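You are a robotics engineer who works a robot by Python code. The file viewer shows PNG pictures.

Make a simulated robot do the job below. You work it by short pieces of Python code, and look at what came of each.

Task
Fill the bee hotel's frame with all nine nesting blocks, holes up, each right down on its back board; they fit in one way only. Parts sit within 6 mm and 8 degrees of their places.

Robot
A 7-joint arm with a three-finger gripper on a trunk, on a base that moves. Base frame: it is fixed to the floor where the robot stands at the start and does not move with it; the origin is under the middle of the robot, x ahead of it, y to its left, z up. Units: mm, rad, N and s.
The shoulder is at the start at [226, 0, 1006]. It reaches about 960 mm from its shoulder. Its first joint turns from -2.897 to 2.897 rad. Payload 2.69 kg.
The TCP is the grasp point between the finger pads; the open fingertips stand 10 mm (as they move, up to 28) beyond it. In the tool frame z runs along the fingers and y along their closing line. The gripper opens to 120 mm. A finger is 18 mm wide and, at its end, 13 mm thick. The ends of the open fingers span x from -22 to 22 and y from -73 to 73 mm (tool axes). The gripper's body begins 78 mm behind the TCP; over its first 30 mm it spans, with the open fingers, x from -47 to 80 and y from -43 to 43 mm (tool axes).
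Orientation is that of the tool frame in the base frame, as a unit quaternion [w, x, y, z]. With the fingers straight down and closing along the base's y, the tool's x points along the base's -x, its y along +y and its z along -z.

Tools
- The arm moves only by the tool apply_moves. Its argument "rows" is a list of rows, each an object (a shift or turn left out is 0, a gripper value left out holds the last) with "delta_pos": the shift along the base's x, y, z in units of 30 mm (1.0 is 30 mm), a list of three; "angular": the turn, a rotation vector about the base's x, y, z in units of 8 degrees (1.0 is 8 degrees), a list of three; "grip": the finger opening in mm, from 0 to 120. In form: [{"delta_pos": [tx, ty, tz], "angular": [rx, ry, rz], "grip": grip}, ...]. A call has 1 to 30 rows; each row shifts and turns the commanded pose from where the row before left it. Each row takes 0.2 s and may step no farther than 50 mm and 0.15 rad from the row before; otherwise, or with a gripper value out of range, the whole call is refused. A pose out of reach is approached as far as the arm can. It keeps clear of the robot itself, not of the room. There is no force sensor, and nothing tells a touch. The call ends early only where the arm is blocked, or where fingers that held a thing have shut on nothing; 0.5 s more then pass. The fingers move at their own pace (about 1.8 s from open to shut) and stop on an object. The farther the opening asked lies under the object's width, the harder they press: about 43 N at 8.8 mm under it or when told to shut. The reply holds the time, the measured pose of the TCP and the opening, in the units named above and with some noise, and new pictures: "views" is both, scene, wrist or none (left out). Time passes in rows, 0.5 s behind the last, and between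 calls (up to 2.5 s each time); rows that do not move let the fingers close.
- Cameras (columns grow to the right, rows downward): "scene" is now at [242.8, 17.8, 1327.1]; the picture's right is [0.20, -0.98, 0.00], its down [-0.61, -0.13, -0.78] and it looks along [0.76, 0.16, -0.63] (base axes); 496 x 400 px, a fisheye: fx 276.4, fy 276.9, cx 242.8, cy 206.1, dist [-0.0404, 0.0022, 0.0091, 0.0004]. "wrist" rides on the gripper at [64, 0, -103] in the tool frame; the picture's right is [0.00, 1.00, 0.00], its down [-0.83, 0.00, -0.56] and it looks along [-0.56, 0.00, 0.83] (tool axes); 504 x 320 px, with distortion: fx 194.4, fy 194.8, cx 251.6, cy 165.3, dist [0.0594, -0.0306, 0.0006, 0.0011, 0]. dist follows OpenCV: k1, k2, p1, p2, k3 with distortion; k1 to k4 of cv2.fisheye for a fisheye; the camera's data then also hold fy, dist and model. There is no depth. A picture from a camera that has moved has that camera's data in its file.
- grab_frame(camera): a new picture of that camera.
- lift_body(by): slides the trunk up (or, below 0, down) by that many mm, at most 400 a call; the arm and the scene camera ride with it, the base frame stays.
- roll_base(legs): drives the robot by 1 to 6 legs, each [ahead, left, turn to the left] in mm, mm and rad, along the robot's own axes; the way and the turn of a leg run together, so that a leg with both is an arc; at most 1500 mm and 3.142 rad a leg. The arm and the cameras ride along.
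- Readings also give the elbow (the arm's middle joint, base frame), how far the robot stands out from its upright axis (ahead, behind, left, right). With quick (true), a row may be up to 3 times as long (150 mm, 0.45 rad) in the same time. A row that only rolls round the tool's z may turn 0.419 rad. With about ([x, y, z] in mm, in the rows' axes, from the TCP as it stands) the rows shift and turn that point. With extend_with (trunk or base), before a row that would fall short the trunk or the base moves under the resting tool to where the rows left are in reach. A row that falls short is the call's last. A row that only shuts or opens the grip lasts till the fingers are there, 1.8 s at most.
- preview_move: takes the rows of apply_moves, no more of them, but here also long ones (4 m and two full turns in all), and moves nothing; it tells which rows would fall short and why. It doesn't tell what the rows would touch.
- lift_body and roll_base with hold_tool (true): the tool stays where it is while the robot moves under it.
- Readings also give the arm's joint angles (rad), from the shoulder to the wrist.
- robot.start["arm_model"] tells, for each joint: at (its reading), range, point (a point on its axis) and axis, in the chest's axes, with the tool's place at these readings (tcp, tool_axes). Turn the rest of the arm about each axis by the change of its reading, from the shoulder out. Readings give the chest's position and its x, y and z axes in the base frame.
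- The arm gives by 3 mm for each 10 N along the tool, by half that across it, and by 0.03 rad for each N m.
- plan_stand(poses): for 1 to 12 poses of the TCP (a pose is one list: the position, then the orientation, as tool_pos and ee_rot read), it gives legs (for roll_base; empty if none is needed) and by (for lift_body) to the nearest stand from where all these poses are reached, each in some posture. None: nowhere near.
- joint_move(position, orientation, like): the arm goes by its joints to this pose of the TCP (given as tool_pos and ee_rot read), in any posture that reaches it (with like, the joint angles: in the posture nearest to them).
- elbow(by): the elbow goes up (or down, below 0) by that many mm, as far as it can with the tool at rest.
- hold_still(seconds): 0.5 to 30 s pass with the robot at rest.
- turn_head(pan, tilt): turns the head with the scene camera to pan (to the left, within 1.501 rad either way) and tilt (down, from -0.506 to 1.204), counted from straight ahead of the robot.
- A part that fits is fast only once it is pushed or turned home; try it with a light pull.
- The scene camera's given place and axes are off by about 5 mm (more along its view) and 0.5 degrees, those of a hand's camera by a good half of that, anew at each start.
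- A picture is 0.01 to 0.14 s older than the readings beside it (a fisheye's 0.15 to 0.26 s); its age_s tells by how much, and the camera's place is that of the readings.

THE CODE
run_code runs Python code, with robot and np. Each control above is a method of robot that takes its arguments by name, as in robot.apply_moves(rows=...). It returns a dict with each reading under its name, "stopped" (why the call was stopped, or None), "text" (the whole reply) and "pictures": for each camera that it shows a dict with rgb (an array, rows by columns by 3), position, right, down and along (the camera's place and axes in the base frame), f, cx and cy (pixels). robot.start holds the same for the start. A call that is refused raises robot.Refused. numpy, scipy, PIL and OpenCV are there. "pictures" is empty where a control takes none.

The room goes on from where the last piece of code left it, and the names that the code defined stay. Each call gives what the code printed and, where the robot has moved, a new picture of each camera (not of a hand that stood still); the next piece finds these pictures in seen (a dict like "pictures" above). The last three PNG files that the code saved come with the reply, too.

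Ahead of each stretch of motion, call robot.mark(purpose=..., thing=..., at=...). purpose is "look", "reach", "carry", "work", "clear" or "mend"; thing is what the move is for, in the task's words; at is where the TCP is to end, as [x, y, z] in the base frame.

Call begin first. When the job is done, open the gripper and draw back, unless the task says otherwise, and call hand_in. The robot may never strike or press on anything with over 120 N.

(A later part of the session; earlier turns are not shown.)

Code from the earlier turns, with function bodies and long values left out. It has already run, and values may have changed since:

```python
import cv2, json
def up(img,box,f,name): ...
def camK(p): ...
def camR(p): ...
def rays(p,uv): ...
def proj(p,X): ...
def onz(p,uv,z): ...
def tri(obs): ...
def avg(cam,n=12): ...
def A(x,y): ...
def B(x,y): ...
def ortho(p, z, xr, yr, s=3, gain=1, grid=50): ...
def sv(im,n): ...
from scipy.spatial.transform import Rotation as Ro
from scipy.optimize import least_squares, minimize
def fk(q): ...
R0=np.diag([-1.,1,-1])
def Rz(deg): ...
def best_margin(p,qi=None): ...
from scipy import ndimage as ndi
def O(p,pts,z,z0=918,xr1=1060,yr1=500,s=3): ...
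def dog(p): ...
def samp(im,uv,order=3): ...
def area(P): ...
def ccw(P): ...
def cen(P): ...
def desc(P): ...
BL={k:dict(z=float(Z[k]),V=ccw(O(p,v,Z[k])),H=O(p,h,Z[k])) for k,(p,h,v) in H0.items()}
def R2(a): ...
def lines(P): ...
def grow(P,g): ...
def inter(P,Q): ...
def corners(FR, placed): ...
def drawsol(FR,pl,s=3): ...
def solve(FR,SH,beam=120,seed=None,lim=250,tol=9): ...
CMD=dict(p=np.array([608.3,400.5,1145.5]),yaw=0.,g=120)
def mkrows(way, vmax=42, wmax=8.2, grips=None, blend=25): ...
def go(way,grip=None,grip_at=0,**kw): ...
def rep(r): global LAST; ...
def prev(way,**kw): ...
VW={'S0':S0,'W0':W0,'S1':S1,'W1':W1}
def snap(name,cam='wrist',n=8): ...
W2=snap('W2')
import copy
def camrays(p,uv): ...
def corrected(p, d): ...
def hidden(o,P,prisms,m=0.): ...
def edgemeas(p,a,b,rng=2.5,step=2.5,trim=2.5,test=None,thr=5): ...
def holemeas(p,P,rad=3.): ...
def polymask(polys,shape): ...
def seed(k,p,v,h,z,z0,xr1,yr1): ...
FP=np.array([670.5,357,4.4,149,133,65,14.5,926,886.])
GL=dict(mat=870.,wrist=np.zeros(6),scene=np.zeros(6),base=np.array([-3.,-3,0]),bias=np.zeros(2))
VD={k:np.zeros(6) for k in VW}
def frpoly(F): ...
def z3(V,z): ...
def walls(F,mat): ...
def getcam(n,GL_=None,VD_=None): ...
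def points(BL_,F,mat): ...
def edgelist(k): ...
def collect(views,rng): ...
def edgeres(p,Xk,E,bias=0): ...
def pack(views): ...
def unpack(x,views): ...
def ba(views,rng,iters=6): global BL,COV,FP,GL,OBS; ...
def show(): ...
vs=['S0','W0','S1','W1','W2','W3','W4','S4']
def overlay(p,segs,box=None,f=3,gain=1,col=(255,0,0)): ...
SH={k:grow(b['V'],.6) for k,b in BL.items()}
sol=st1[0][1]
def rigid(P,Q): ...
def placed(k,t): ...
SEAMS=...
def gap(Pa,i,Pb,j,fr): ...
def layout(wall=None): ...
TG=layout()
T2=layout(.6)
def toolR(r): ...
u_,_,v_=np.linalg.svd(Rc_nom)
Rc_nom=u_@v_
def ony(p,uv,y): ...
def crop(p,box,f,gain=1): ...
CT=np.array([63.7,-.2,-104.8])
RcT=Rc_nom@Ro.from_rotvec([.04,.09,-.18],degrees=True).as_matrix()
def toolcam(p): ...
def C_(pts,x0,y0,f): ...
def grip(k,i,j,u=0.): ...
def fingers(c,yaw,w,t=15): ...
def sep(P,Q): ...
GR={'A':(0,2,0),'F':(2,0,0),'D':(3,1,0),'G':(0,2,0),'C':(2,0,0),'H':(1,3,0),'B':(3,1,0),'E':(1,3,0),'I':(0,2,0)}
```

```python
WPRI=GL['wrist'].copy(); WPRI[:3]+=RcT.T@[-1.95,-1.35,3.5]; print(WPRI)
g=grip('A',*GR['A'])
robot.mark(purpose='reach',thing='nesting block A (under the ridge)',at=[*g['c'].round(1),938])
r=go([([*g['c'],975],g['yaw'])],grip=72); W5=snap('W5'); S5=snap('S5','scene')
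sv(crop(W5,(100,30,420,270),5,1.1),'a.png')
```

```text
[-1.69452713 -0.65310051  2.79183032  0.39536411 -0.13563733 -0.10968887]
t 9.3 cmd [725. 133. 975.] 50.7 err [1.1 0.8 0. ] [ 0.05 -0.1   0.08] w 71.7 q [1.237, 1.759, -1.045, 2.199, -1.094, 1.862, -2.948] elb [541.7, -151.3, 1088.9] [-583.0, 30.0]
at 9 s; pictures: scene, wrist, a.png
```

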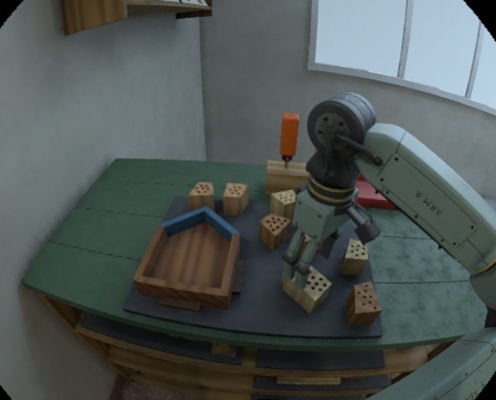

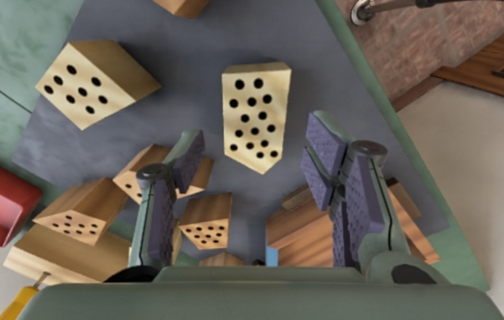

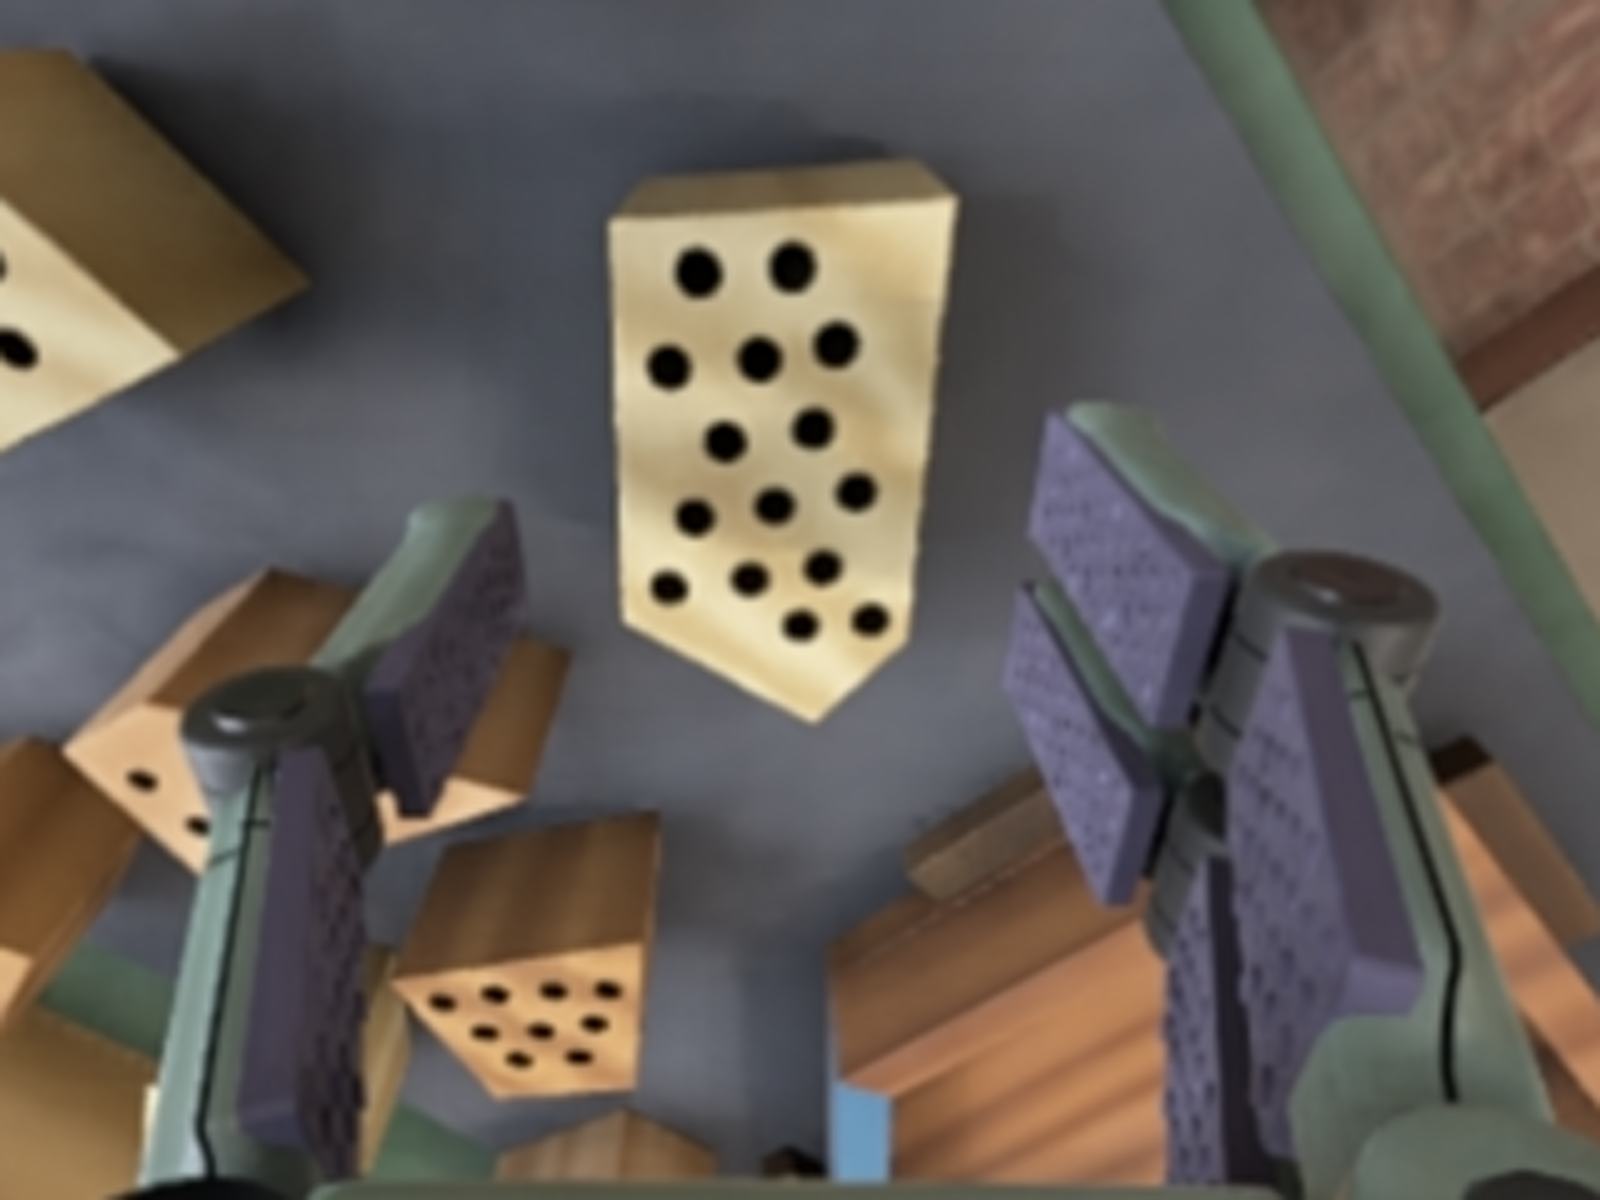

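```python
def tipfit(p,w,two,one):
    q=toolcam(p); d2=rays(q,two); d1=rays(q,one); d2=d2/d2[:,2:]; d1=d1/d1[:,2:]
    dz=w/(d2[:,1].mean()-d1[:,1].mean()); P2=q['position']+d2*dz; P1=q['position']+d1*dz
    print('tip z',P2[0,2].round(1),'x two',P2[:,0].round(1),'x one',P1[:,0].round(1),'ymid',((P2[:,1].mean()+P1[:,1].mean())/2).round(2))
old=GL['wrist'].copy(); GL['wrist']=WPRI.copy()
tipfit(W2,119.8,C_([(948-720,70),(875-720,295),(846-720,378),(794-720,555)],330,110,8),C_([(555,228),(612,425)],90,110,8))
tipfit(W5,71.7,C_([(1049,411),(1028,535),(1019,586),(1003,688)],100,30,5),C_([(511,499),(528,612)],100,30,5))
GL['wrist']=old
def tipz(w): return 28-70+np.sqrt(70**2-((w-26)/2)**2)
print([tipz(w).round(1) for w in(120,72,50)])
def fmask(p,w,dil=3):
    q=toolcam(p); q['position']=CT+RcT@WPRI[:3]; tz=tipz(w); polys=[]
    for sg,x0,x1 in((1,-22,22),(-1,-9,9)):
        for sec in ([(w/2-.5,tz),(w/2+14,tz),(w/2-.5,tz-48),(w/2+18,tz-48)],[(w/2+5,tz-44),(w/2+22,tz-44),(w/2+22,tz-60),(w/2+5,tz-60),(25,-80),(45,-80)]):
            u=proj(q,[[x,sg*y,z] for x in(x0-.5,x1+1.5) for y,z in sec]); polys.append(cv2.convexHull(np.round(u).astype(np.int32))[:,0])
    m=np.zeros((320,504),np.uint8)
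    for P in polys: cv2.fillPoly(m,[P],1)
    m[264:]=1
    return ndi.binary_dilation(m,iterations=dil)
W5['mask']=fmask(W5,71.7)
import inspect
def ba(views,rng,iters=6):
    global BL,FP,GL,COV,OBS
    obs=OBS=collect(views,rng)
    def res(x):
        B_,F,G,D=unpack(x,views); X=points(B_,F,G['mat']); cams={n:getcam(n,G,D) for n in views}; r=[]
        for n,k,E,Hh in obs:
            p=cams[n]; sc=p['model']=='fisheye'; w=(.45 if sc else 1)/.2
            if len(E): r.append(edgeres(p,X[k],E,G['bias'][int(sc)])*E[:,2]*w)
            if len(Hh): r.append((proj(p,X[k][Hh[:,0].astype(int)])-Hh[:,1:]).ravel()*w)
        r=np.concatenate(r)
        pri=[(G['wrist']-np.r_[WPRI[:3],0,0,0])/[1,1,1,.3,.3,.3],G['scene']/[4,4,7,.5,.5,.5],G['base']/[5,5,.3],G['bias']/.3]+[D[n]/([.3,.3,.3,.03,.03,.03] if n[0]=='S' else [.6,.6,.5,.1,.1,.1]) for n in views]
        return r,np.concatenate(pri)
    x=pack(views); r,pr=res(x); f0=np.r_[r,pr]
    J=np.array([(np.concatenate(res(x+1e-3*np.eye(len(x))[i]))-f0)/1e-3 for i in range(len(x))]).T
    for it in range(iters*3):
        r,pr=res(x); w=np.r_[1/(1+(r/(1.5 if it>5 else 8))**2),np.ones(len(pr))]
        Hs=J.T@(J*w[:,None])+1e-4*np.eye(len(x)); x=x-np.linalg.solve(Hs,J.T@(w*np.r_[r,pr]))
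    BL,FP,GL,D=unpack(x,views); VD.update(D); COV=unpack(np.sqrt(np.diag(np.linalg.inv(Hs))),views)
    print('n',len(r),'mad',np.median(np.abs(r)).round(2))
vs.append('W5')
for rng in (3.5,2.5,1.5): ba(vs,rng)
show()
for n in vs: print(n,VD[n].round(2))
X=points(BL,FP,GL['mat']); segs=[(X[k][i],X[k][j]) for k in X for i,j,w in edgelist(k)]
q=getcam('W5'); q['rgb']=q['rgb']*(1-.4*q['mask'][...,None]); sv(overlay(q,segs),'a.png')
TG=layout()
```

```text
tip z 9.5 x two [ 22.2   3.8  -3.9 -22.2] x one [ 9.  -9.2] ymid -0.03
tip z 23.2 x two [ 21.7   4.2  -3.8 -21.6] x one [ 9.2 -8.5] ymid -0.46
[np.float64(9.9), np.float64(24.1), np.float64(27.0)]
n 5563 mad 0.28
n 5737 mad 0.27
n 5774 mad 0.27
A 920.6 [725.3 131.8] <0:139.6> 73.8 <1:86.2> 49.9 <2:96.4> 67.2 <3:119.9> 42.8 <4:97.8> 25.8 area 4161
B 922.4 [692.8  20.3] <0:80.2> 52.7 <1:85.5> 66.3 <2:84.1> 37.9 <3:110.1> 60.2 area 2811
C 924.5 [808.2  30.3] <0:73.7> 49.5 <1:95.4> 47.8 <2:96.1> 38.6 <3:94.8> 57.7 area 2289
D 928.5 [843.1 118.9] <0:40.6> 70.8 <1:131.4> 22.3 <2:94.1> 43.1 <3:93.9> 72.8 area 2157
E 920.4 [860.4 207.8] <0:102.0> 55.4 <1:71.9> 62.6 <2:80.1> 49.4 <3:106.1> 37.1 area 2530
F 930.5 [952.4  96.8] <0:85.3> 33.9 <1:131.1> 54.1 <2:59.9> 66.2 <3:83.7> 53.6 area 2456
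G 926.4 [952.2 190.3] <0:100.4> 43.1 <1:96.3> 43.4 <2:89.3> 57.1 <3:73.9> 49.6 area 2291
H 930.6 [947.8 315.9] <0:83.5> 41.4 <1:108.4> 55.1 <2:78.1> 52.4 <3:90.1> 58.5 area 2616
I 932.4 [932.5 393.1] <0:69.4> 61.1 <1:85.1> 49.6 <2:105.8> 36.3 <3:99.7> 60.1 area 2585
[669.56 354.42   4.26 151.3  135.54  65.57  14.1  918.23 884.84] {'mat': np.float64(873.4), 'wrist': array([-2.  , -1.17,  2.18,  0.35, -0.19, -0.11]), 'scene': array([ 0.64,  1.96, 10.6 , -0.24, -0.02, -0.24]), 'base': array([ 1.88, -0.08,  0.  ]), 'bias': array([0.1 , 0.11])}
<0:90.0> 151.3 <1:90.0> 135.5 <2:130.9> 100.1 <3:98.2> 100.1 <4:130.9> 135.5 area 25467 23894.759693279015
S0 [-0.04  0.18 -0.   -0.02 -0.01 -0.01]
W0 [-0.06  0.38  0.24  0.08 -0.04  0.07]
S1 [ 0.16 -0.11 -0.25  0.01  0.02  0.01]
W1 [ 0.86 -0.01  0.02  0.05  0.06 -0.05]
W2 [ 0.04 -1.05 -0.64  0.02  0.13 -0.08]
W3 [-0.62 -0.16  0.06  0.05 -0.07  0.06]
W4 [-0.03 -0.14  1.   -0.12  0.03  0.06]
S4 [-0.11 -0.06  0.27  0.01 -0.01 -0.01]
W5 [-0.31  0.8  -0.83 -0.04 -0.12 -0.08]
gaps wall,inner [1.3  1.17] rms 0.1 max 0.26
at 9 s; pictures: a.png
```

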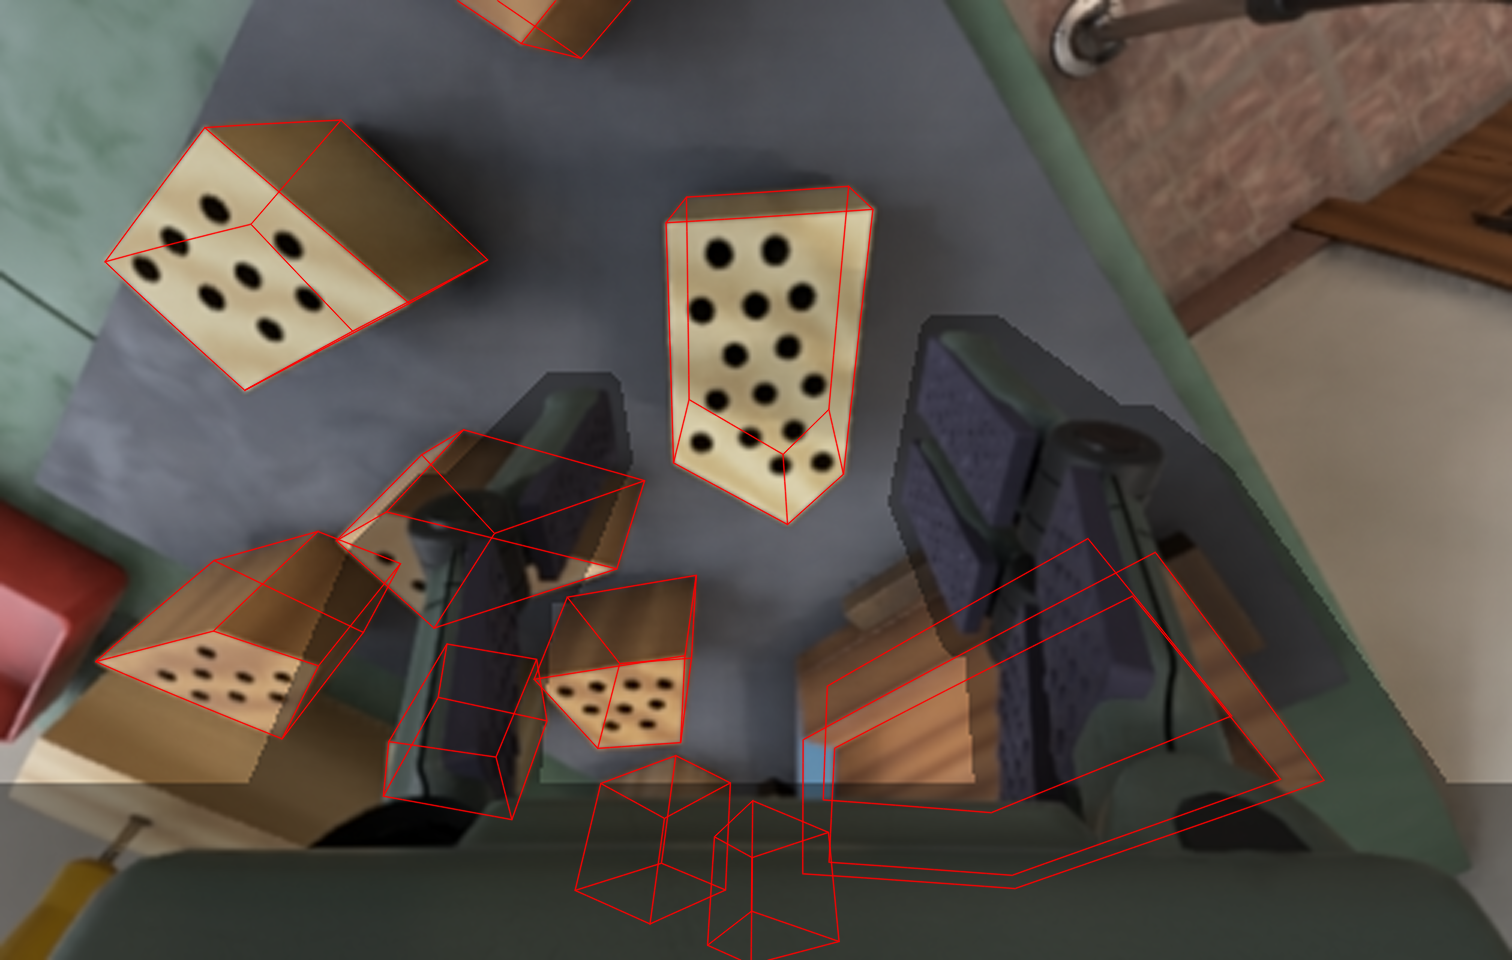

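```python
def tipz(w): return np.interp(w,[0,25,40,50,60,72,90,120],[27.5,28,27.4,26.6,25.5,23.7,19.8,10])
SHP={k:dict(V=b['V']-cen(b['V']),H=b['H']-cen(b['V']),h=b['z']-GL['mat']) for k,b in BL.items()}
POSE={k:np.r_[cen(b['V']),b['z'],0,0,0] for k,b in BL.items()}   # centre of the top face, tilt x,y, yaw
ST={k:'mat' for k in BL}
def poseR(t): return Ro.from_rotvec([t[3],t[4],0],degrees=True).as_matrix()@Rz(t[5])
def topose(c,R):
    zz=R[:,2]; ax=np.cross([0,0,1],zz); s_=np.linalg.norm(ax); rv=ax/max(s_,1e-12)*np.degrees(np.arctan2(s_,zz[2]))
    Y=Ro.from_rotvec(rv,degrees=True).as_matrix().T@R; return np.r_[c,rv[:2],np.degrees(np.arctan2(Y[1,0],Y[0,0]))]
def bpts(k,t):
    s_=SHP[k]; return np.r_[z3(s_['V'],0),z3(s_['V'],-s_['h']),z3(s_['H'],0)]@poseR(t).T+t[:3]
def allpts(PO):
    X={k:bpts(k,t) for k,t in PO.items()}; I=frpoly(FP); X['fr']=np.r_[z3(I,FP[7]),z3(I,FP[8]),z3(grow(I,FP[6]),FP[7])]; return X
def collect1(p,PO,rng):
    X=allpts(PO); pr={k:[(X[k][:len(SHP[k]['V']),:2],t[2]-SHP[k]['h'],t[2])] for k,t in PO.items()}; pr['fr']=walls(FP,GL['mat']); obs=[]; sc=p['model']=='fisheye'
    def selfhid(k,P):
        if k=='fr': return hidden(p['position'],P,pr[k],-.1)
        R=poseR(PO[k]); return hidden((p['position']-PO[k][:3])@R,(P-PO[k][:3])@R,[(SHP[k]['V'],-SHP[k]['h'],0)],-.1)
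    cloud=[]; ids=[]
    for ki,k in enumerate(X):
        oth=sum([v for kk,v in pr.items() if kk!=k],[])
        for ei,(i,j,w) in enumerate(edgelist(k)):
            P=X[k][i]+(X[k][j]-X[k][i])*np.linspace(0,1,int(np.linalg.norm(X[k][j]-X[k][i])*1.2))[:,None]
            c=(P-p['position'])@camR(p); P=P[~(selfhid(k,P)|hidden(p['position'],P,oth,0))&(np.hypot(c[:,0],c[:,1])<1.7*c[:,2])]
            if len(P): cloud.append(proj(p,P)); ids+=[ki*100+ei]*len(P)
    cloud=np.concatenate(cloud); ids=np.array(ids)
    for ki,k in enumerate(X):
        oth=sum([v for kk,v in pr.items() if kk!=k],[]); E=[]
        test=lambda P:~(selfhid(k,P)|hidden(p['position'],P,oth,.2))
        for ei,(i,j,w) in enumerate(edgelist(k)):
            if not (ids==ki*100+ei).any(): continue
            a,b=X[k][i],X[k][j]; tt=np.linspace(0,1,41); c=(a+(b-a)*tt[:,None]-p['position'])@camR(p); tt=tt[np.hypot(c[:,0],c[:,1])<1.65*c[:,2]]
            if len(tt)<2: continue
            m=edgemeas(p,a+(b-a)*tt[0],a+(b-a)*tt[-1],rng,test=test,thr=3 if sc else 4)
            if m is None: continue
            uu=proj(p,m['P']); dm=np.linalg.norm(uu[:,None]-cloud[ids!=ki*100+ei][None],axis=2).min(1)
            for q in np.where(dm>max(2.6,rng+.6))[0]: E.append((i,j,w*min(1,m['g'][q]/(12 if sc else 22)),m['sg'][q],*m['r0'][q],*m['r1'][q],*m['u'][q]))
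        Hh=[]
        if k!='fr':
            nv=2*len(SHP[k]['V']); P=X[k][nv:]; vis=np.ones(len(P),bool)
            for dd in([5,0,0],[-5,0,0],[0,5,0],[0,-5,0]): vis&=~hidden(p['position'],P+dd,oth,0)
            Hh=[(nv+i,*u) for i,u in holemeas(p,P) if vis[i]]
        if E or Hh: obs.append((k,np.array(E).reshape(-1,12),np.array(Hh).reshape(-1,3)))
    return obs
def vistool(q):
    tc=toolcam(q); Rt=camR(q)@camR(tc).T; return q['position']-Rt@tc['position'],Rt
HELD={}
def register(name,rngs=(4,2.5,1.5),loose=(),d0=None,quiet=False):
    global VT
    p=VW[name]; sc=p['model']=='fisheye'
    if 'spl' not in p: p['spl']=[ndi.spline_filter(p['rgb'][...,c].astype(float)) for c in range(3)]
    p0=corrected(p,GL['scene' if sc else 'wrist']); free=[k for k in POSE if ST[k]!='mat' or k in loose]
    d=np.zeros(6) if d0 is None else d0
    for k in free:
        if ST[k]=='held' and not sc: t,R=vistool(corrected(p0,d)); POSE[k]=topose(t+R@HELD['c'],R@HELD['R'])
    x=np.concatenate([d]+[POSE[k] for k in free]); x0=x.copy(); x0[:6]=0; sg=[[1,1,1,.2,.2,.2]]
    for i,k in enumerate(free):
        if ST[k]=='held' or k in loose: sg.append([5,5,5,4,4,5])
        else: sg.append([.5,.5,.1,.05,.05,.7]); x0[8+6*i:11+6*i]=[FP[8]+SHP[k]['h'],0,0]
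    sg=np.concatenate(sg)
    for rng in rngs:
        PO={**POSE,**{k:x[6+6*i:12+6*i] for i,k in enumerate(free)}}; obs=collect1(corrected(p0,x[:6]),PO,rng)
        def res(x,split=False):
            q=corrected(p0,x[:6]); X=allpts({**POSE,**{k:x[6+6*i:12+6*i] for i,k in enumerate(free)}}); r={}
            for k,E,Hh in obs:
                r[k]=np.r_[edgeres(q,X[k],E,.1)*E[:,2] if len(E) else [],(proj(q,X[k][Hh[:,0].astype(int)])-Hh[:,1:]).ravel()*1.5 if len(Hh) else []]/.2
            return r if split else np.r_[np.concatenate(list(r.values())),(x-x0)/sg]
        f0=res(x); J=np.array([(res(x+1e-3*e)-f0)/1e-3 for e in np.eye(len(x))]).T
        for it in range(20):
            f=res(x); w=1/(1+(f/(8 if it<4 and rng>2 else 3 if it<8 else 1.2))**2); w[-len(x):]=1
            Hs=J.T@(J*w[:,None]); x=x-np.linalg.solve(Hs,J.T@(w*f))
    sd=np.sqrt(np.diag(np.linalg.inv(Hs))); rr=res(x,True); q=corrected(p0,x[:6]); p['reg']=q; p['obs']=obs; VD[name]=x[:6].copy()
    for i,k in enumerate(free): POSE[k]=x[6+6*i:12+6*i].copy()
    if not quiet: print(name,'cam',x[:6].round(2),'sd',sd[:6].round(2),' '.join(f'{k}:{len(v)}/{np.median(np.abs(v)):.2f}' for k,v in rr.items()))
    if not sc:
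        t,R=VT=vistool(q); tp=topose(t,R@R0.T)
        if not quiet: print('  tcp',t.round(1),'vis-cmd',(t-p['cmd'][0]).round(2),'tilt',tp[3:5].round(2),'dyaw',round(wrap(tp[5]-p['cmd'][1]),2))
    for i,k in enumerate(free):
        if ST[k]=='held' and not sc:
            c_=R.T@(POSE[k][:3]-t); R_=R.T@poseR(POSE[k])
            if not quiet: print('  in hand',c_.round(2),'change',(c_-HELD['c']).round(2),Ro.from_matrix(R_@HELD['R'].T).as_rotvec(degrees=True).round(2))
            HELD.update(c=c_,R=R_)
        P=POSE[k]
        if not quiet: print('  ',k,ST[k],'off target',(P[:2]-TG[k][:2]).round(2),'yaw',round(wrap(P[5]-TG[k][2]),2),'above floor',round(P[2]-SHP[k]['h']-FP[8],2),'tilt',P[3:5].round(2),'sd',sd[6+6*i:12+6*i].round(2))
    p['POSE']=copy.deepcopy(POSE); return q
def wrap(a): return (a+180)%360-180
def ov(name,box=None,f=3,gain=1.1):
    X=allpts(VW[name]['POSE']); return overlay(VW[name]['reg'],[(X[k][i],X[k][j]) for k in X for i,j,w in edgelist(k) if w==1 or ST.get(k)=='held'],box,f,gain)
NV=[5]
def look(**kw):
    NV[0]+=1; n='W%d'%NV[0]; p=snap(n); p['mask']=fmask(p,LAST['gripper_width'],2); register(n,**kw); return n
def tocmd(p,yaw):
    t,R=VT; return CMD['p']+(np.array(p)-t),CMD['yaw']+wrap(yaw-topose(t,R@R0.T)[5])
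def setgrip(w):
    r=robot.apply_moves(rows=[{'grip':float(w)}]); CMD['g']=w; rep(r)
    if r['stopped']: print(r['text'])
def pick(k,depth,under=7):
    g=grip(k,*GR[k]); tp=np.r_[g['c'],POSE[k][2]-depth+tipz(g['w']-1)]
    robot.mark(purpose='reach',thing='nesting block '+k,at=tp.round(1).tolist())
    go([tocmd(tp,g['yaw'])],vmax=25); setgrip(g['w']-under)
    R=Rz(g['yaw'])@R0; HELD.update(c=R.T@(POSE[k][:3]-tp),R=R.T@poseR(POSE[k])); ST[k]='held'; print('width',g['w'].round(1))
register('W5')
pick('A',11.5); n=look(); sv(ov(n),'a.png')
```

```text
W5 cam [-0.33  0.78 -0.84 -0.05 -0.12 -0.08] sd [0.05 0.05 0.03 0.01 0.01 0.01] A:162/0.41 B:27/0.17 C:157/0.37 D:40/0.16 E:73/0.43 F:102/0.26 G:1/0.18 H:17/0.40 fr:42/0.48
  tcp [725.2 132.2 974.3] vis-cmd [ 0.2  -0.82 -0.71] tilt [-0.03 -0.13] dyaw 0.18
t 10.2 cmd [725.9 132.  936.3] 50.4 err [0.  0.1 0. ] [ 0.    0.   -0.11] w 71.7 q [1.251, 1.702, -1.124, 2.258, -1.175, 1.822, -2.932] elb [535.5, -159.8, 1069.4] [-583.0, 30.0]
t 11.5 cmd [725.9 132.  936.3] 50.4 err [-0.1  0.1  0.2] [ 0.    0.   -0.11] w 52.2 q [1.251, 1.702, -1.122, 2.26, -1.175, 1.822, -2.932] elb [535.5, -159.8, 1069.4] [-583.0, 30.0]
width 52.0
W6 cam [ 0.72 -0.48 -0.93 -0.04 -0.03  0.04] sd [0.08 0.09 0.05 0.02 0.02 0.02] A:145/0.41 B:25/0.23 C:174/0.71 D:69/0.22 E:31/0.78 F:122/0.29 fr:5/0.15
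  tcp [725.1 131.5 934.8] vis-cmd [-0.77 -0.54 -1.44] tilt [ 0.01 -0.04] dyaw -0.02
  in hand [-0.29 -0.05 14.31] change [-0.29 -1.06 -0.68] [-0.06  0.08 -0.3 ]
   A held off target [ -92.03 -232.95] yaw 54.84 above floor -11.49 tilt [-0.01  0.05] sd [0.05 0.05 0.09 0.11 0.13 0.04]
at 12 s; pictures: scene, wrist, a.png
```

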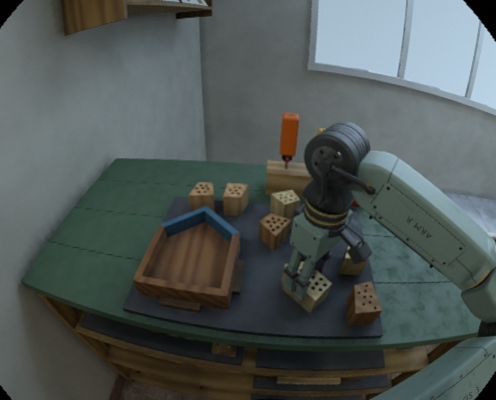

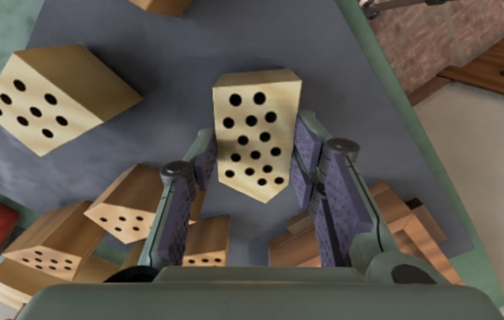

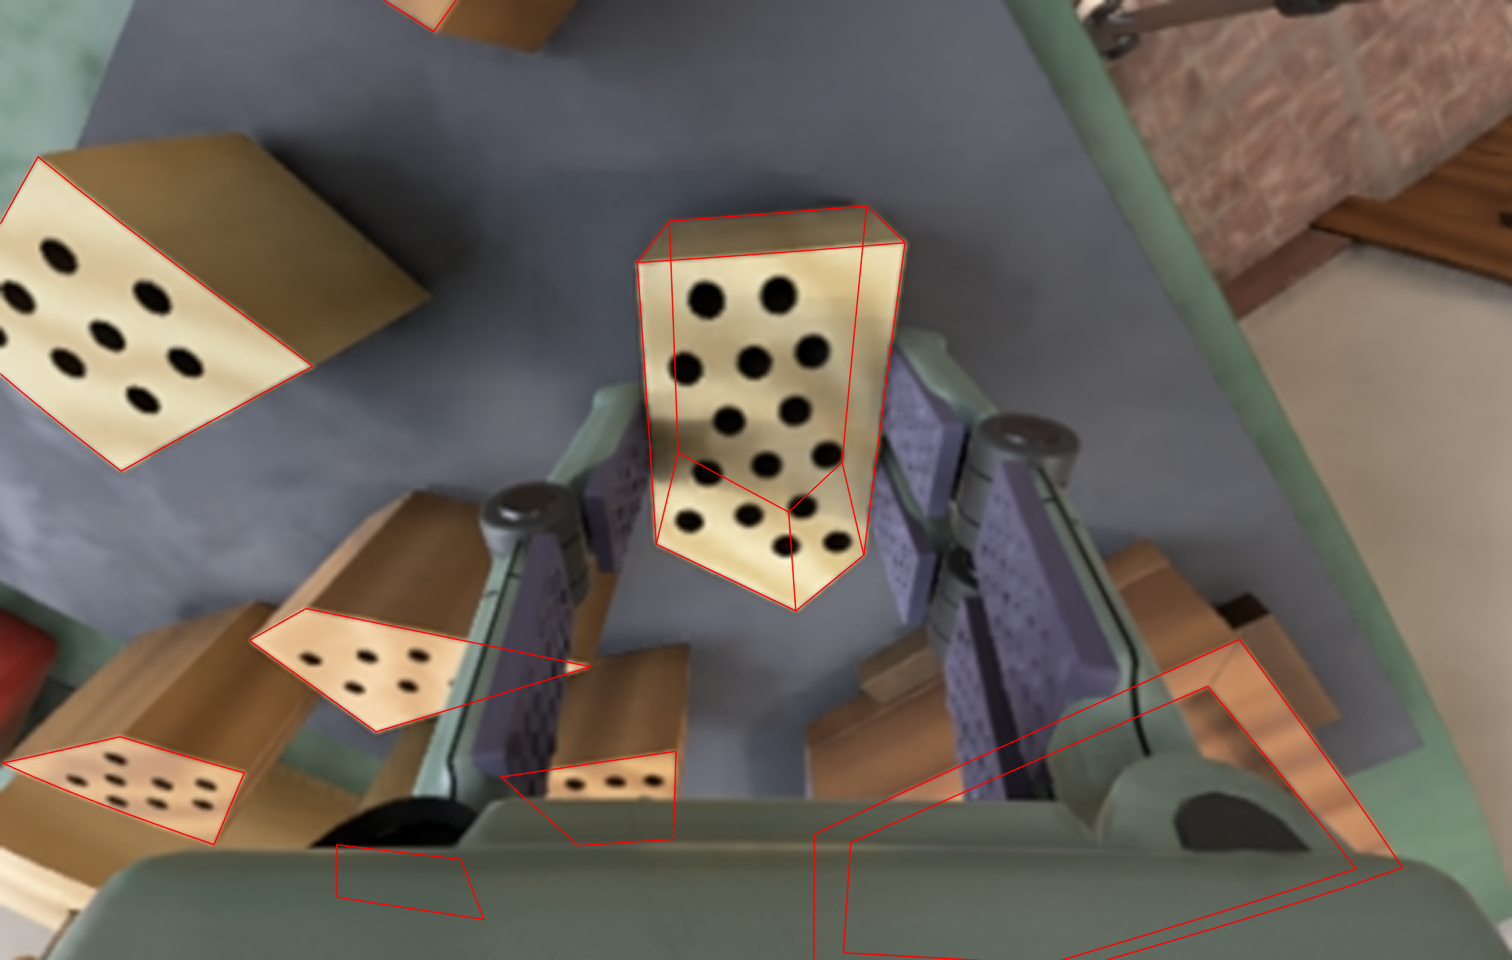

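```python
def toolfor(k,off=(0,0),above=0.,dyaw=0.):
    # tool pose that puts the held block's bottom at its target + off, 'above' mm over the back board
    t,R=VT; P=POSE[k]; dy=wrap(TG[k][2]+dyaw-P[5]); bot=P[:3]-poseR(P)[:,2]*SHP[k]['h']
    return np.r_[TG[k][:2]+off,FP[8]+above]+Rz(dy)@(t-bot),topose(t,R@R0.T)[5]+dy
def carry(k,yaw,off,above,clear):
    p,y=tocmd(*toolfor(k,off,above)); y=yaw+wrap(y-yaw); pe,_=toolfor(k)
    zt=CMD['p'][2]+clear-(POSE[k][2]-SHP[k]['h']); y0=CMD['yaw']
    way=[([*CMD['p'][:2],zt],y0),([*p[:2],max(zt,p[2]+1)],y),(p,y)]
    rows,Q=mkrows(way,blend=14); tx=robot.preview_move(rows=rows[:30])['text']; print(len(rows),tx)
    if 'every row' not in tx: return False
    robot.mark(purpose='carry',thing='nesting block '+k,at=pe.round(1).tolist())
    go(way,blend=14); return True
def gaps(k=None):
    X=allpts(POSE); P={}
    for b in POSE:
        n=len(SHP[b]['V'])
        if ST[b]!='mat': P[b]=X[b][n:2*n,:2] if ST[b]=='held' else X[b][:n,:2]
    P['fr']=frpoly(FP)
    print('  gaps',' '.join(f"{a}{i}-{b}{j}:{gap(P[a],i,P[b],j,b=='fr').round(1)}" for a,i,b,j in SEAMS if a in P and b in P and (k is None or k in(a,b))))
if carry('A',-4,(-4,0),39,938): n=look(); gaps('A'); sv(ov(n),'a.png')
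```

```text
10 every row is in reach
t 14.0 cmd [813.9 365.2 986.8] -4.4 err [-0.1  0.7 -0.9] [-0.   -0.11 -0.17] w 52.2 q [0.536, 1.977, -1.323, 1.77, -1.121, 1.712, -1.745] elb [692.6, 31.8, 1154.1] [-583.0, 30.0]
W7 cam [-0.49 -0.82 -0.82 -0.12 -0.01  0.01] sd [0.05 0.07 0.05 0.02 0.01 0.01] A:137/0.40 D:102/0.47 E:123/0.49 F:99/0.34 G:20/0.31 H:75/0.42 I:57/0.36 fr:320/0.40
  tcp [812.9 365.2 986.4] vis-cmd [-0.99 -0.06 -0.37] tilt [ 0.08 -0.06] dyaw 0.02
  in hand [-0.36 -0.04 14.32] change [-0.07  0.01  0.01] [0.18 0.04 0.07]
   A held off target [-4.11  0.49] yaw -0.03 above floor 40.06 tilt [-0.03  0.07] sd [0.06 0.03 0.07 0.17 0.07 0.04]
  gaps A3-fr2:[4.8 4.8] A4-fr3:[3.9 4. ]
at 14 s; pictures: scene, wrist, a.png
```

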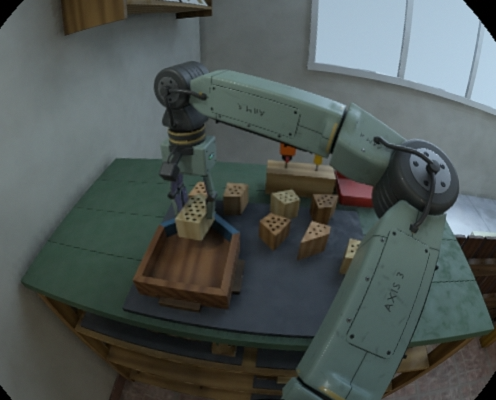

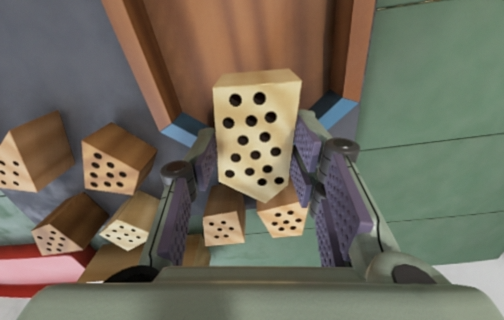

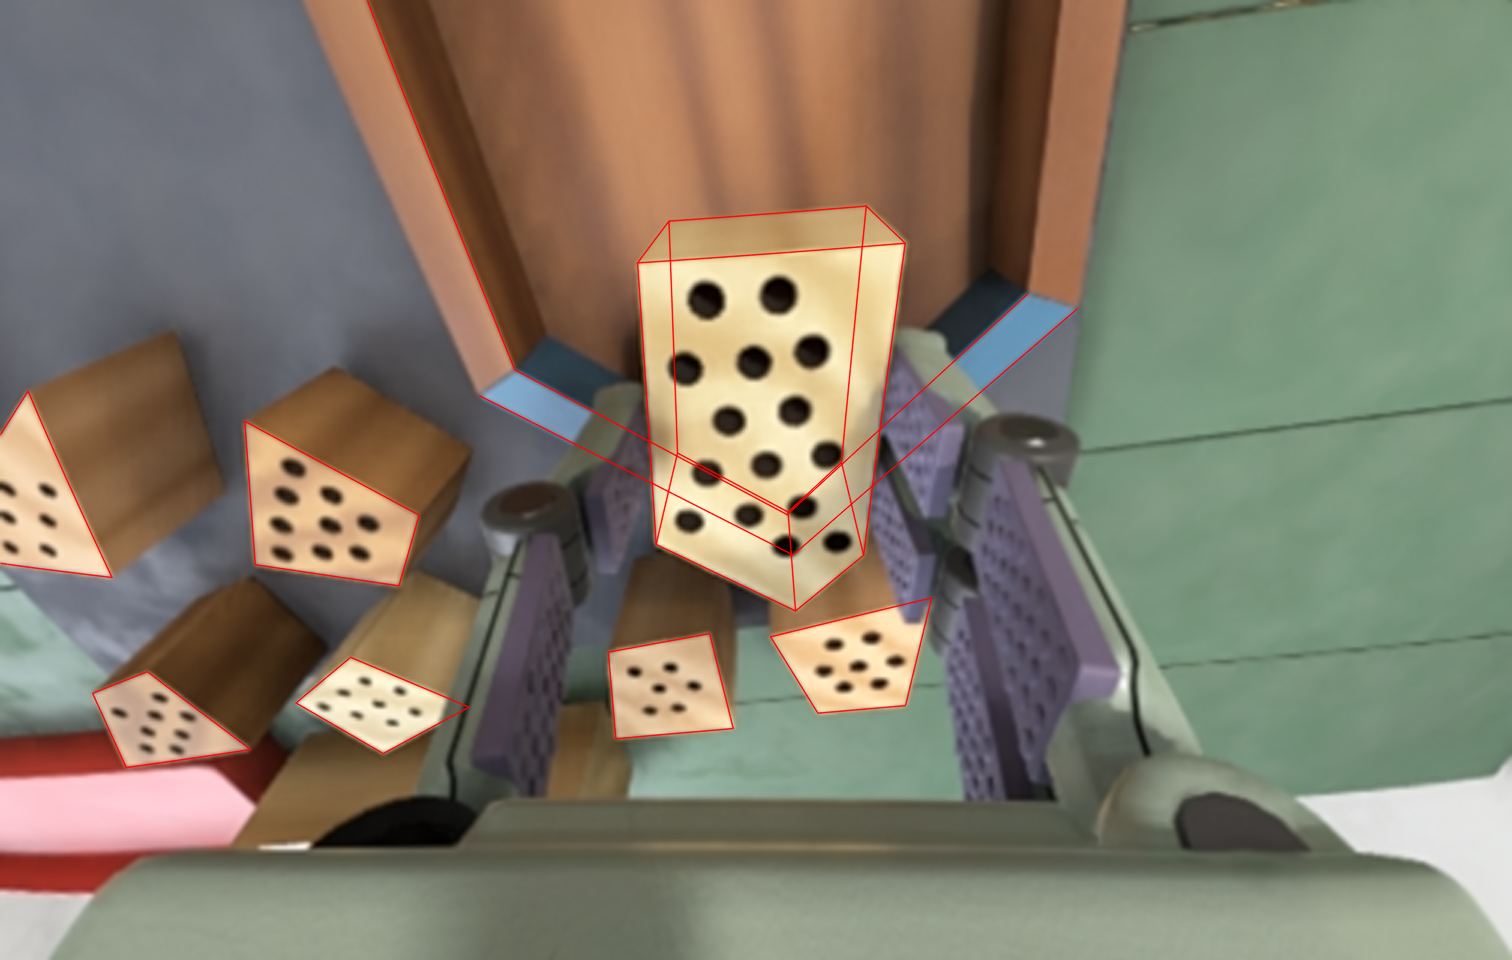

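```python
def lower(k,steps,vmax=12,dyaw=0.):
    go([tocmd(*toolfor(k,o,a,dyaw)) for o,a in steps],vmax=vmax,blend=3)
lower('A',[((-3,0),26),((.6,0),6),((.6,0),-.3)]); n=look(); gaps('A')
```

```text
t 15.2 cmd [818.6 364.7 946.4] -4.4 err [-0.1  0.5  3.4] [ 0.    0.   -0.08] w 52.2 q [0.539, 1.929, -1.377, 1.812, -1.176, 1.662, -1.74] elb [701.2, 29.0, 1137.5] [-583.0, 30.0]
W8 cam [ 0.07 -0.23 -0.67 -0.1   0.06  0.05] sd [0.05 0.06 0.03 0.01 0.01 0.01] A:127/0.40 D:47/0.34 E:147/0.59 F:55/0.26 G:25/0.75 H:86/0.23 I:58/0.37 fr:358/0.43
  tcp [817.4 363.8 948.9] vis-cmd [-1.24 -0.94  2.52] tilt [ 0.11 -0.  ] dyaw 0.06
  in hand [-0.36 -0.03 14.35] change [-0.    0.01  0.03] [-0.1  -0.09  0.01]
   A held off target [ 0.39 -0.84] yaw 0.04 above floor 2.56 tilt [0.09 0.03] sd [0.05 0.03 0.08 0.2  0.08 0.04]
  gaps A3-fr2:[0.5 0.5] A4-fr3:[1.5 1.7]
at 15 s; pictures: scene, wrist
```

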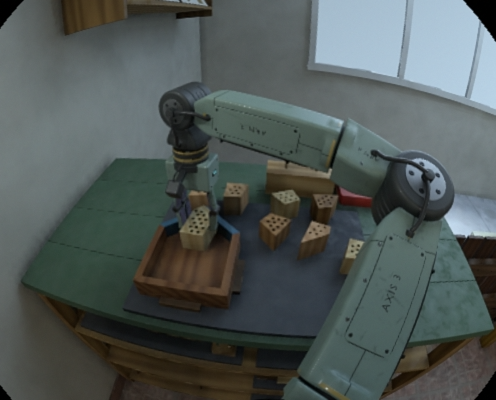

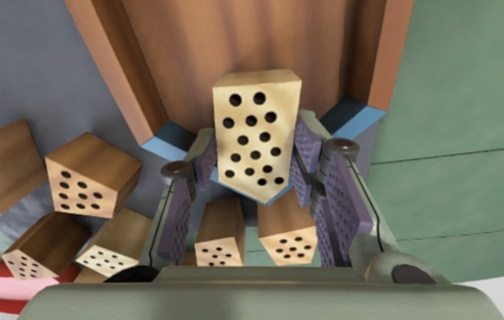

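```python
n=look(); print(VW['W8']['position'],VW[n]['position']); print(LAST['text'])
def floorcheck(n):
    q=VW[n]['reg']; E=[o for o in VW[n]['obs'] if o[0]=='fr'][0][1]; I=frpoly(FP)
    for i in range(15):
        e=E[E[:,0]==i]
        if len(e):
            X0=allpts({})['fr']; r0=edgeres(q,X0,e,.1); r1=edgeres(q,X0+[0,0,1],e,.1); print(i,len(e),'px',np.median(r0).round(2),'dz',np.median(-r0/(r1-r0)).round(2))
floorcheck(n)
S=snap('S9','scene'); sv(crop(S,(130,170,260,310),8,1.8),'a.png'); sv(crop(VW[n],(120,40,400,230),5,1.2),'b.png')
```

```text
W9 cam [ 0.07 -0.23 -0.67 -0.1   0.06  0.05] sd [0.05 0.06 0.03 0.01 0.01 0.01] A:127/0.40 D:47/0.36 E:147/0.56 F:55/0.25 G:25/0.75 H:85/0.27 I:58/0.39 fr:355/0.40
  tcp [817.4 363.8 948.9] vis-cmd [-1.24 -0.94  2.52] tilt [ 0.11 -0.  ] dyaw 0.06
  in hand [-0.36 -0.03 14.35] change [ 0.  0. -0.] [-0.  0. -0.]
   A held off target [ 0.39 -0.84] yaw 0.04 above floor 2.56 tilt [0.09 0.03] sd [0.05 0.03 0.08 0.2  0.08 0.04]
[ 754.4  368.1 1053.3] [ 754.4  368.1 1053.3]
clock: 15.2
tool_pos: [818.5, 365.2, 949.8]
ee_rot: [0.0, 0.039, 0.999, 0.0]
gripper_width: 52.2
joint angles: [0.539, 1.929, -1.377, 1.812, -1.176, 1.662, -1.74]
elbow: [701.2, 29.0, 1137.5]
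joints allow a turn about the tool's z of: [4.712, -1.222]
trunk travel left (down, up): [-583.0, 30.0]
robot x, y, heading: [170.1, 166.0, -0.004]
stands out: [697.0, 306.0, 306.0, 306.0]
chest position: [294.8, 168.4, 1005.1]
chest axes: [[1.0, -0.0013, 0.0003], [0.0013, 1.0, 0.0001], [-0.0003, -0.0001, 1.0]]
head pan, tilt: [0.202, 0.677]
1 60 px 0.05 dz 0.05
2 8 px 0.13 dz 0.17
3 9 px -0.13 dz -0.17
4 46 px 0.01 dz 0.01
6 53 px -0.05 dz -0.08
7 7 px 0.11 dz 0.2
8 8 px -0.07 dz -0.14
9 22 px 0.18 dz 0.28
11 64 px -0.1 dz -0.1
12 7 px 0.09 dz 0.11
13 24 px -0.03 dz -0.04
14 47 px 0.14 dz 0.13
at 15 s; pictures: a.png, b.png
```

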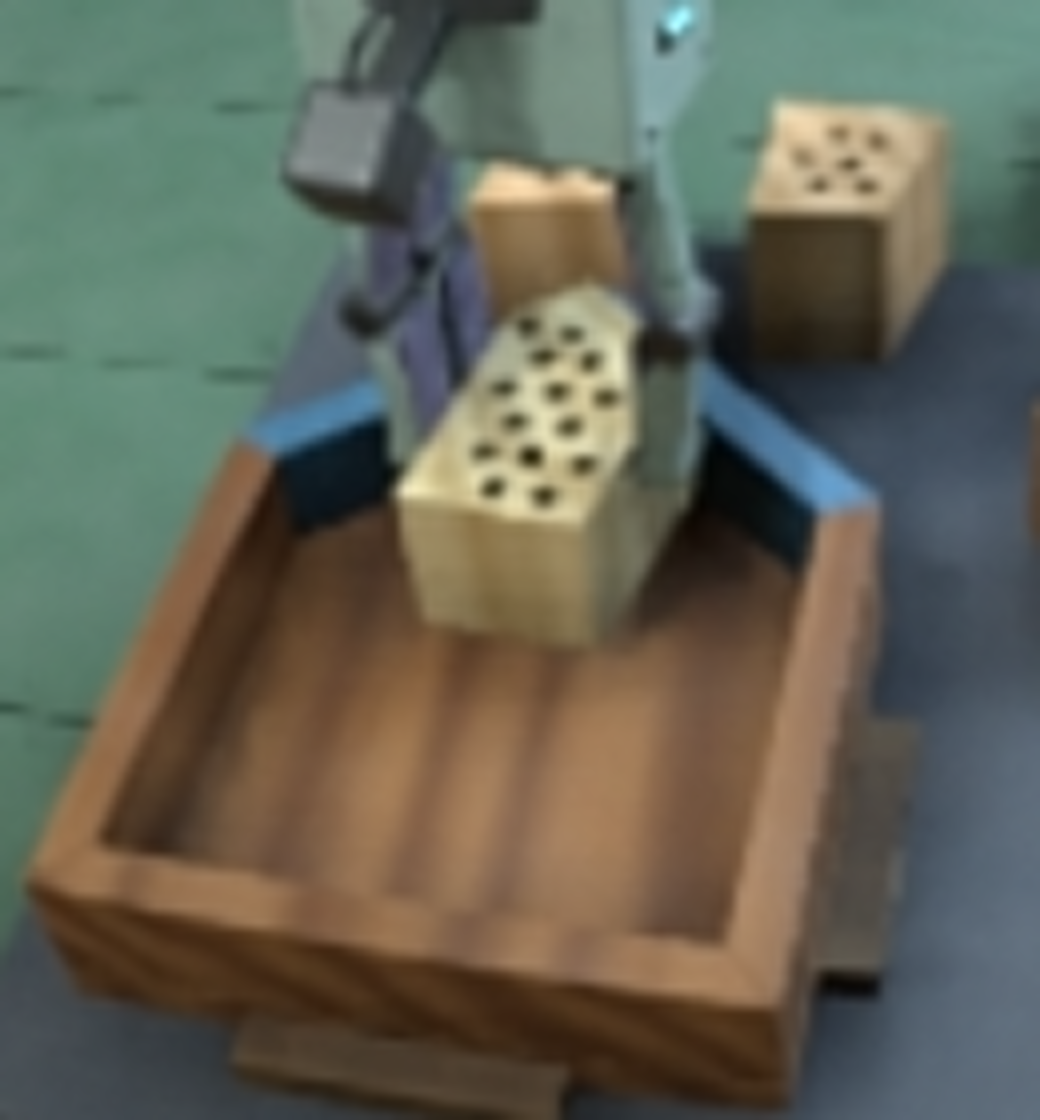

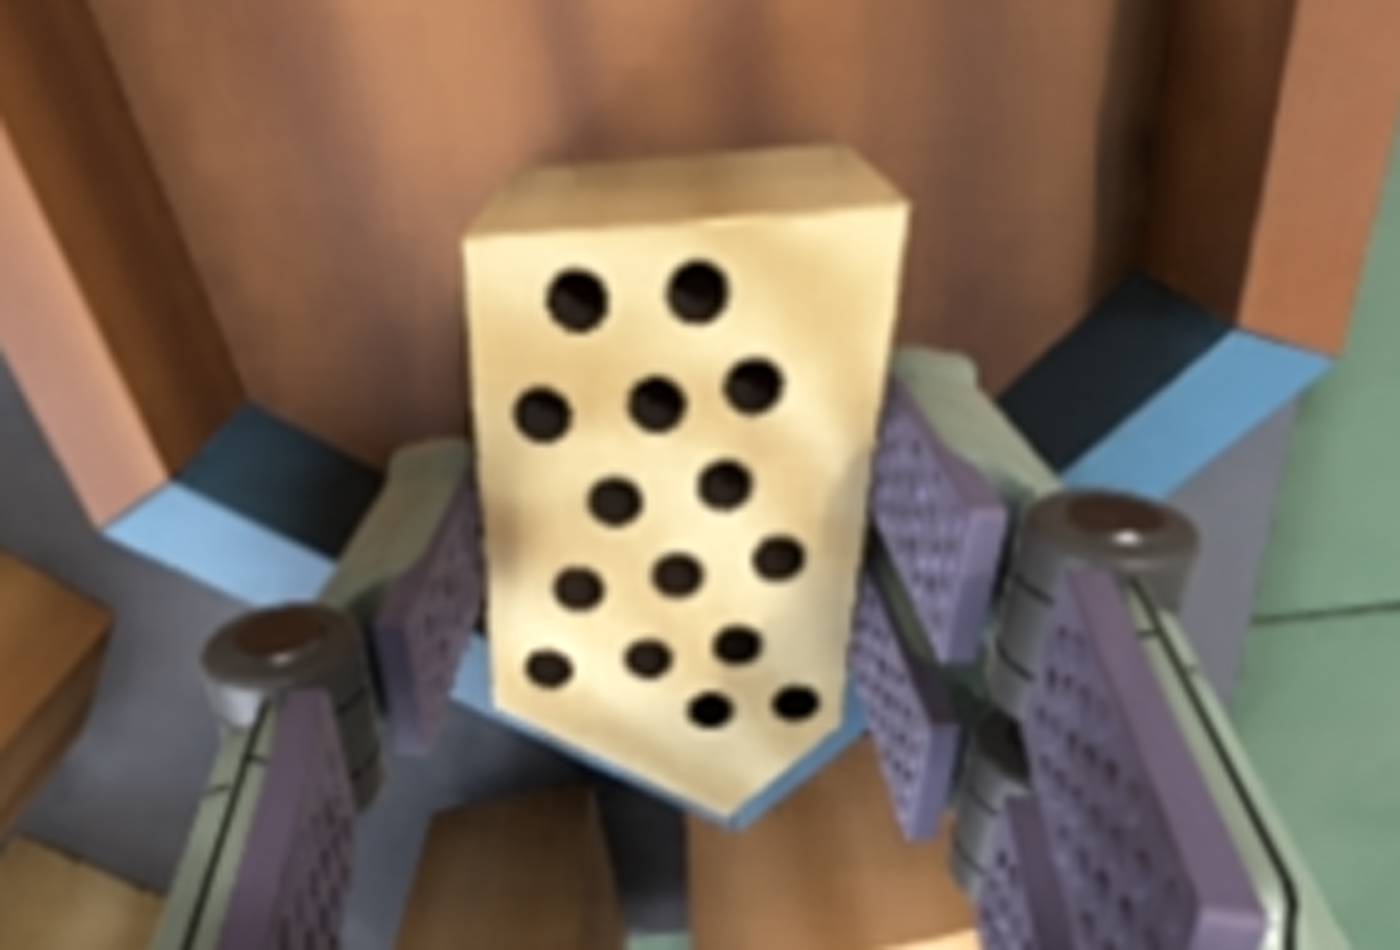

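```python
keep=copy.deepcopy(POSE)
S['mask']=polymask([C_([(270,0),(720,0),(720,500),(630,500),(620,190),(480,180),(490,320),(400,490),(340,330),(280,200)],130,170,8)],(400,496))
register('S9',rngs=(2,1.5)); POSE=keep
def edgedz(n,k):
    q=VW[n]['reg']; E=[o for o in VW[n]['obs'] if o[0]==k][0][1]; X0=allpts(VW[n]['POSE'])[k]
    for i,j,w in edgelist(k):
        e=E[(E[:,0]==i)&(E[:,1]==j)]
        if len(e) and w!=.5:
            r0=edgeres(q,X0,e,.1); r1=edgeres(q,X0+[0,0,1],e,.1); print(n,k,i,j,len(e),'px',np.median(r0).round(2),'dz',np.median(-r0/(r1-r0)).round(2))
edgedz('S9','A')
for n_ in('W5','W6','W7','W9'): edgedz(n_,'A')
sv(ov('S9',(160,190,240,270),12,1.8),'a.png')
```

```text
S9 cam [-0.14 -0.64  0.59 -0.06 -0.01  0.01] sd [0.35 0.33 0.14 0.03 0.03 0.02] A:52/0.48 B:15/1.67 C:21/0.64 D:51/0.45 E:55/0.49 F:42/0.65 G:44/0.54 H:46/0.43 fr:177/0.57
   A held off target [ 0.01 -0.92] yaw 0.19 above floor 4.12 tilt [ 0.71 -0.52] sd [1.7  0.77 1.66 0.5  0.35 0.22]
S9 A 1 2 6 px 0.07 dz -0.21
S9 A 2 3 1 px -0.09 dz 0.41
S9 A 4 0 2 px -0.36 dz -1.06
S9 A 6 7 6 px -0.16 dz 0.52
S9 A 7 8 4 px 0.25 dz -1.32
W5 A 0 1 32 px 0.0 dz 0.0
W5 A 1 2 25 px 0.02 dz -0.07
W5 A 2 3 29 px -0.01 dz -0.08
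W5 A 3 4 15 px -0.16 dz -0.31
W5 A 4 0 8 px -0.04 dz -0.08
W5 A 6 7 19 px 0.05 dz -0.37
W6 A 0 1 8 px 0.01 dz 0.04
W6 A 1 2 33 px 0.06 dz -0.14
W6 A 2 3 14 px 0.05 dz 0.21
W6 A 3 4 18 px -0.04 dz -0.05
W6 A 4 0 9 px -0.04 dz -0.05
W6 A 6 7 24 px -0.16 dz 0.76
W7 A 0 1 8 px -0.09 dz -0.24
W7 A 1 2 33 px -0.02 dz 0.05
W7 A 2 3 14 px -0.03 dz -0.11
W7 A 3 4 10 px 0.04 dz 0.05
W7 A 4 0 9 px -0.04 dz -0.05
W7 A 6 7 24 px -0.1 dz 0.48
W9 A 0 1 8 px -0.04 dz -0.1
W9 A 1 2 33 px -0.03 dz 0.08
W9 A 2 3 14 px -0.05 dz -0.16
W9 A 4 0 9 px -0.03 dz -0.04
W9 A 6 7 24 px -0.16 dz 0.75
at 15 s; pictures: a.png
```

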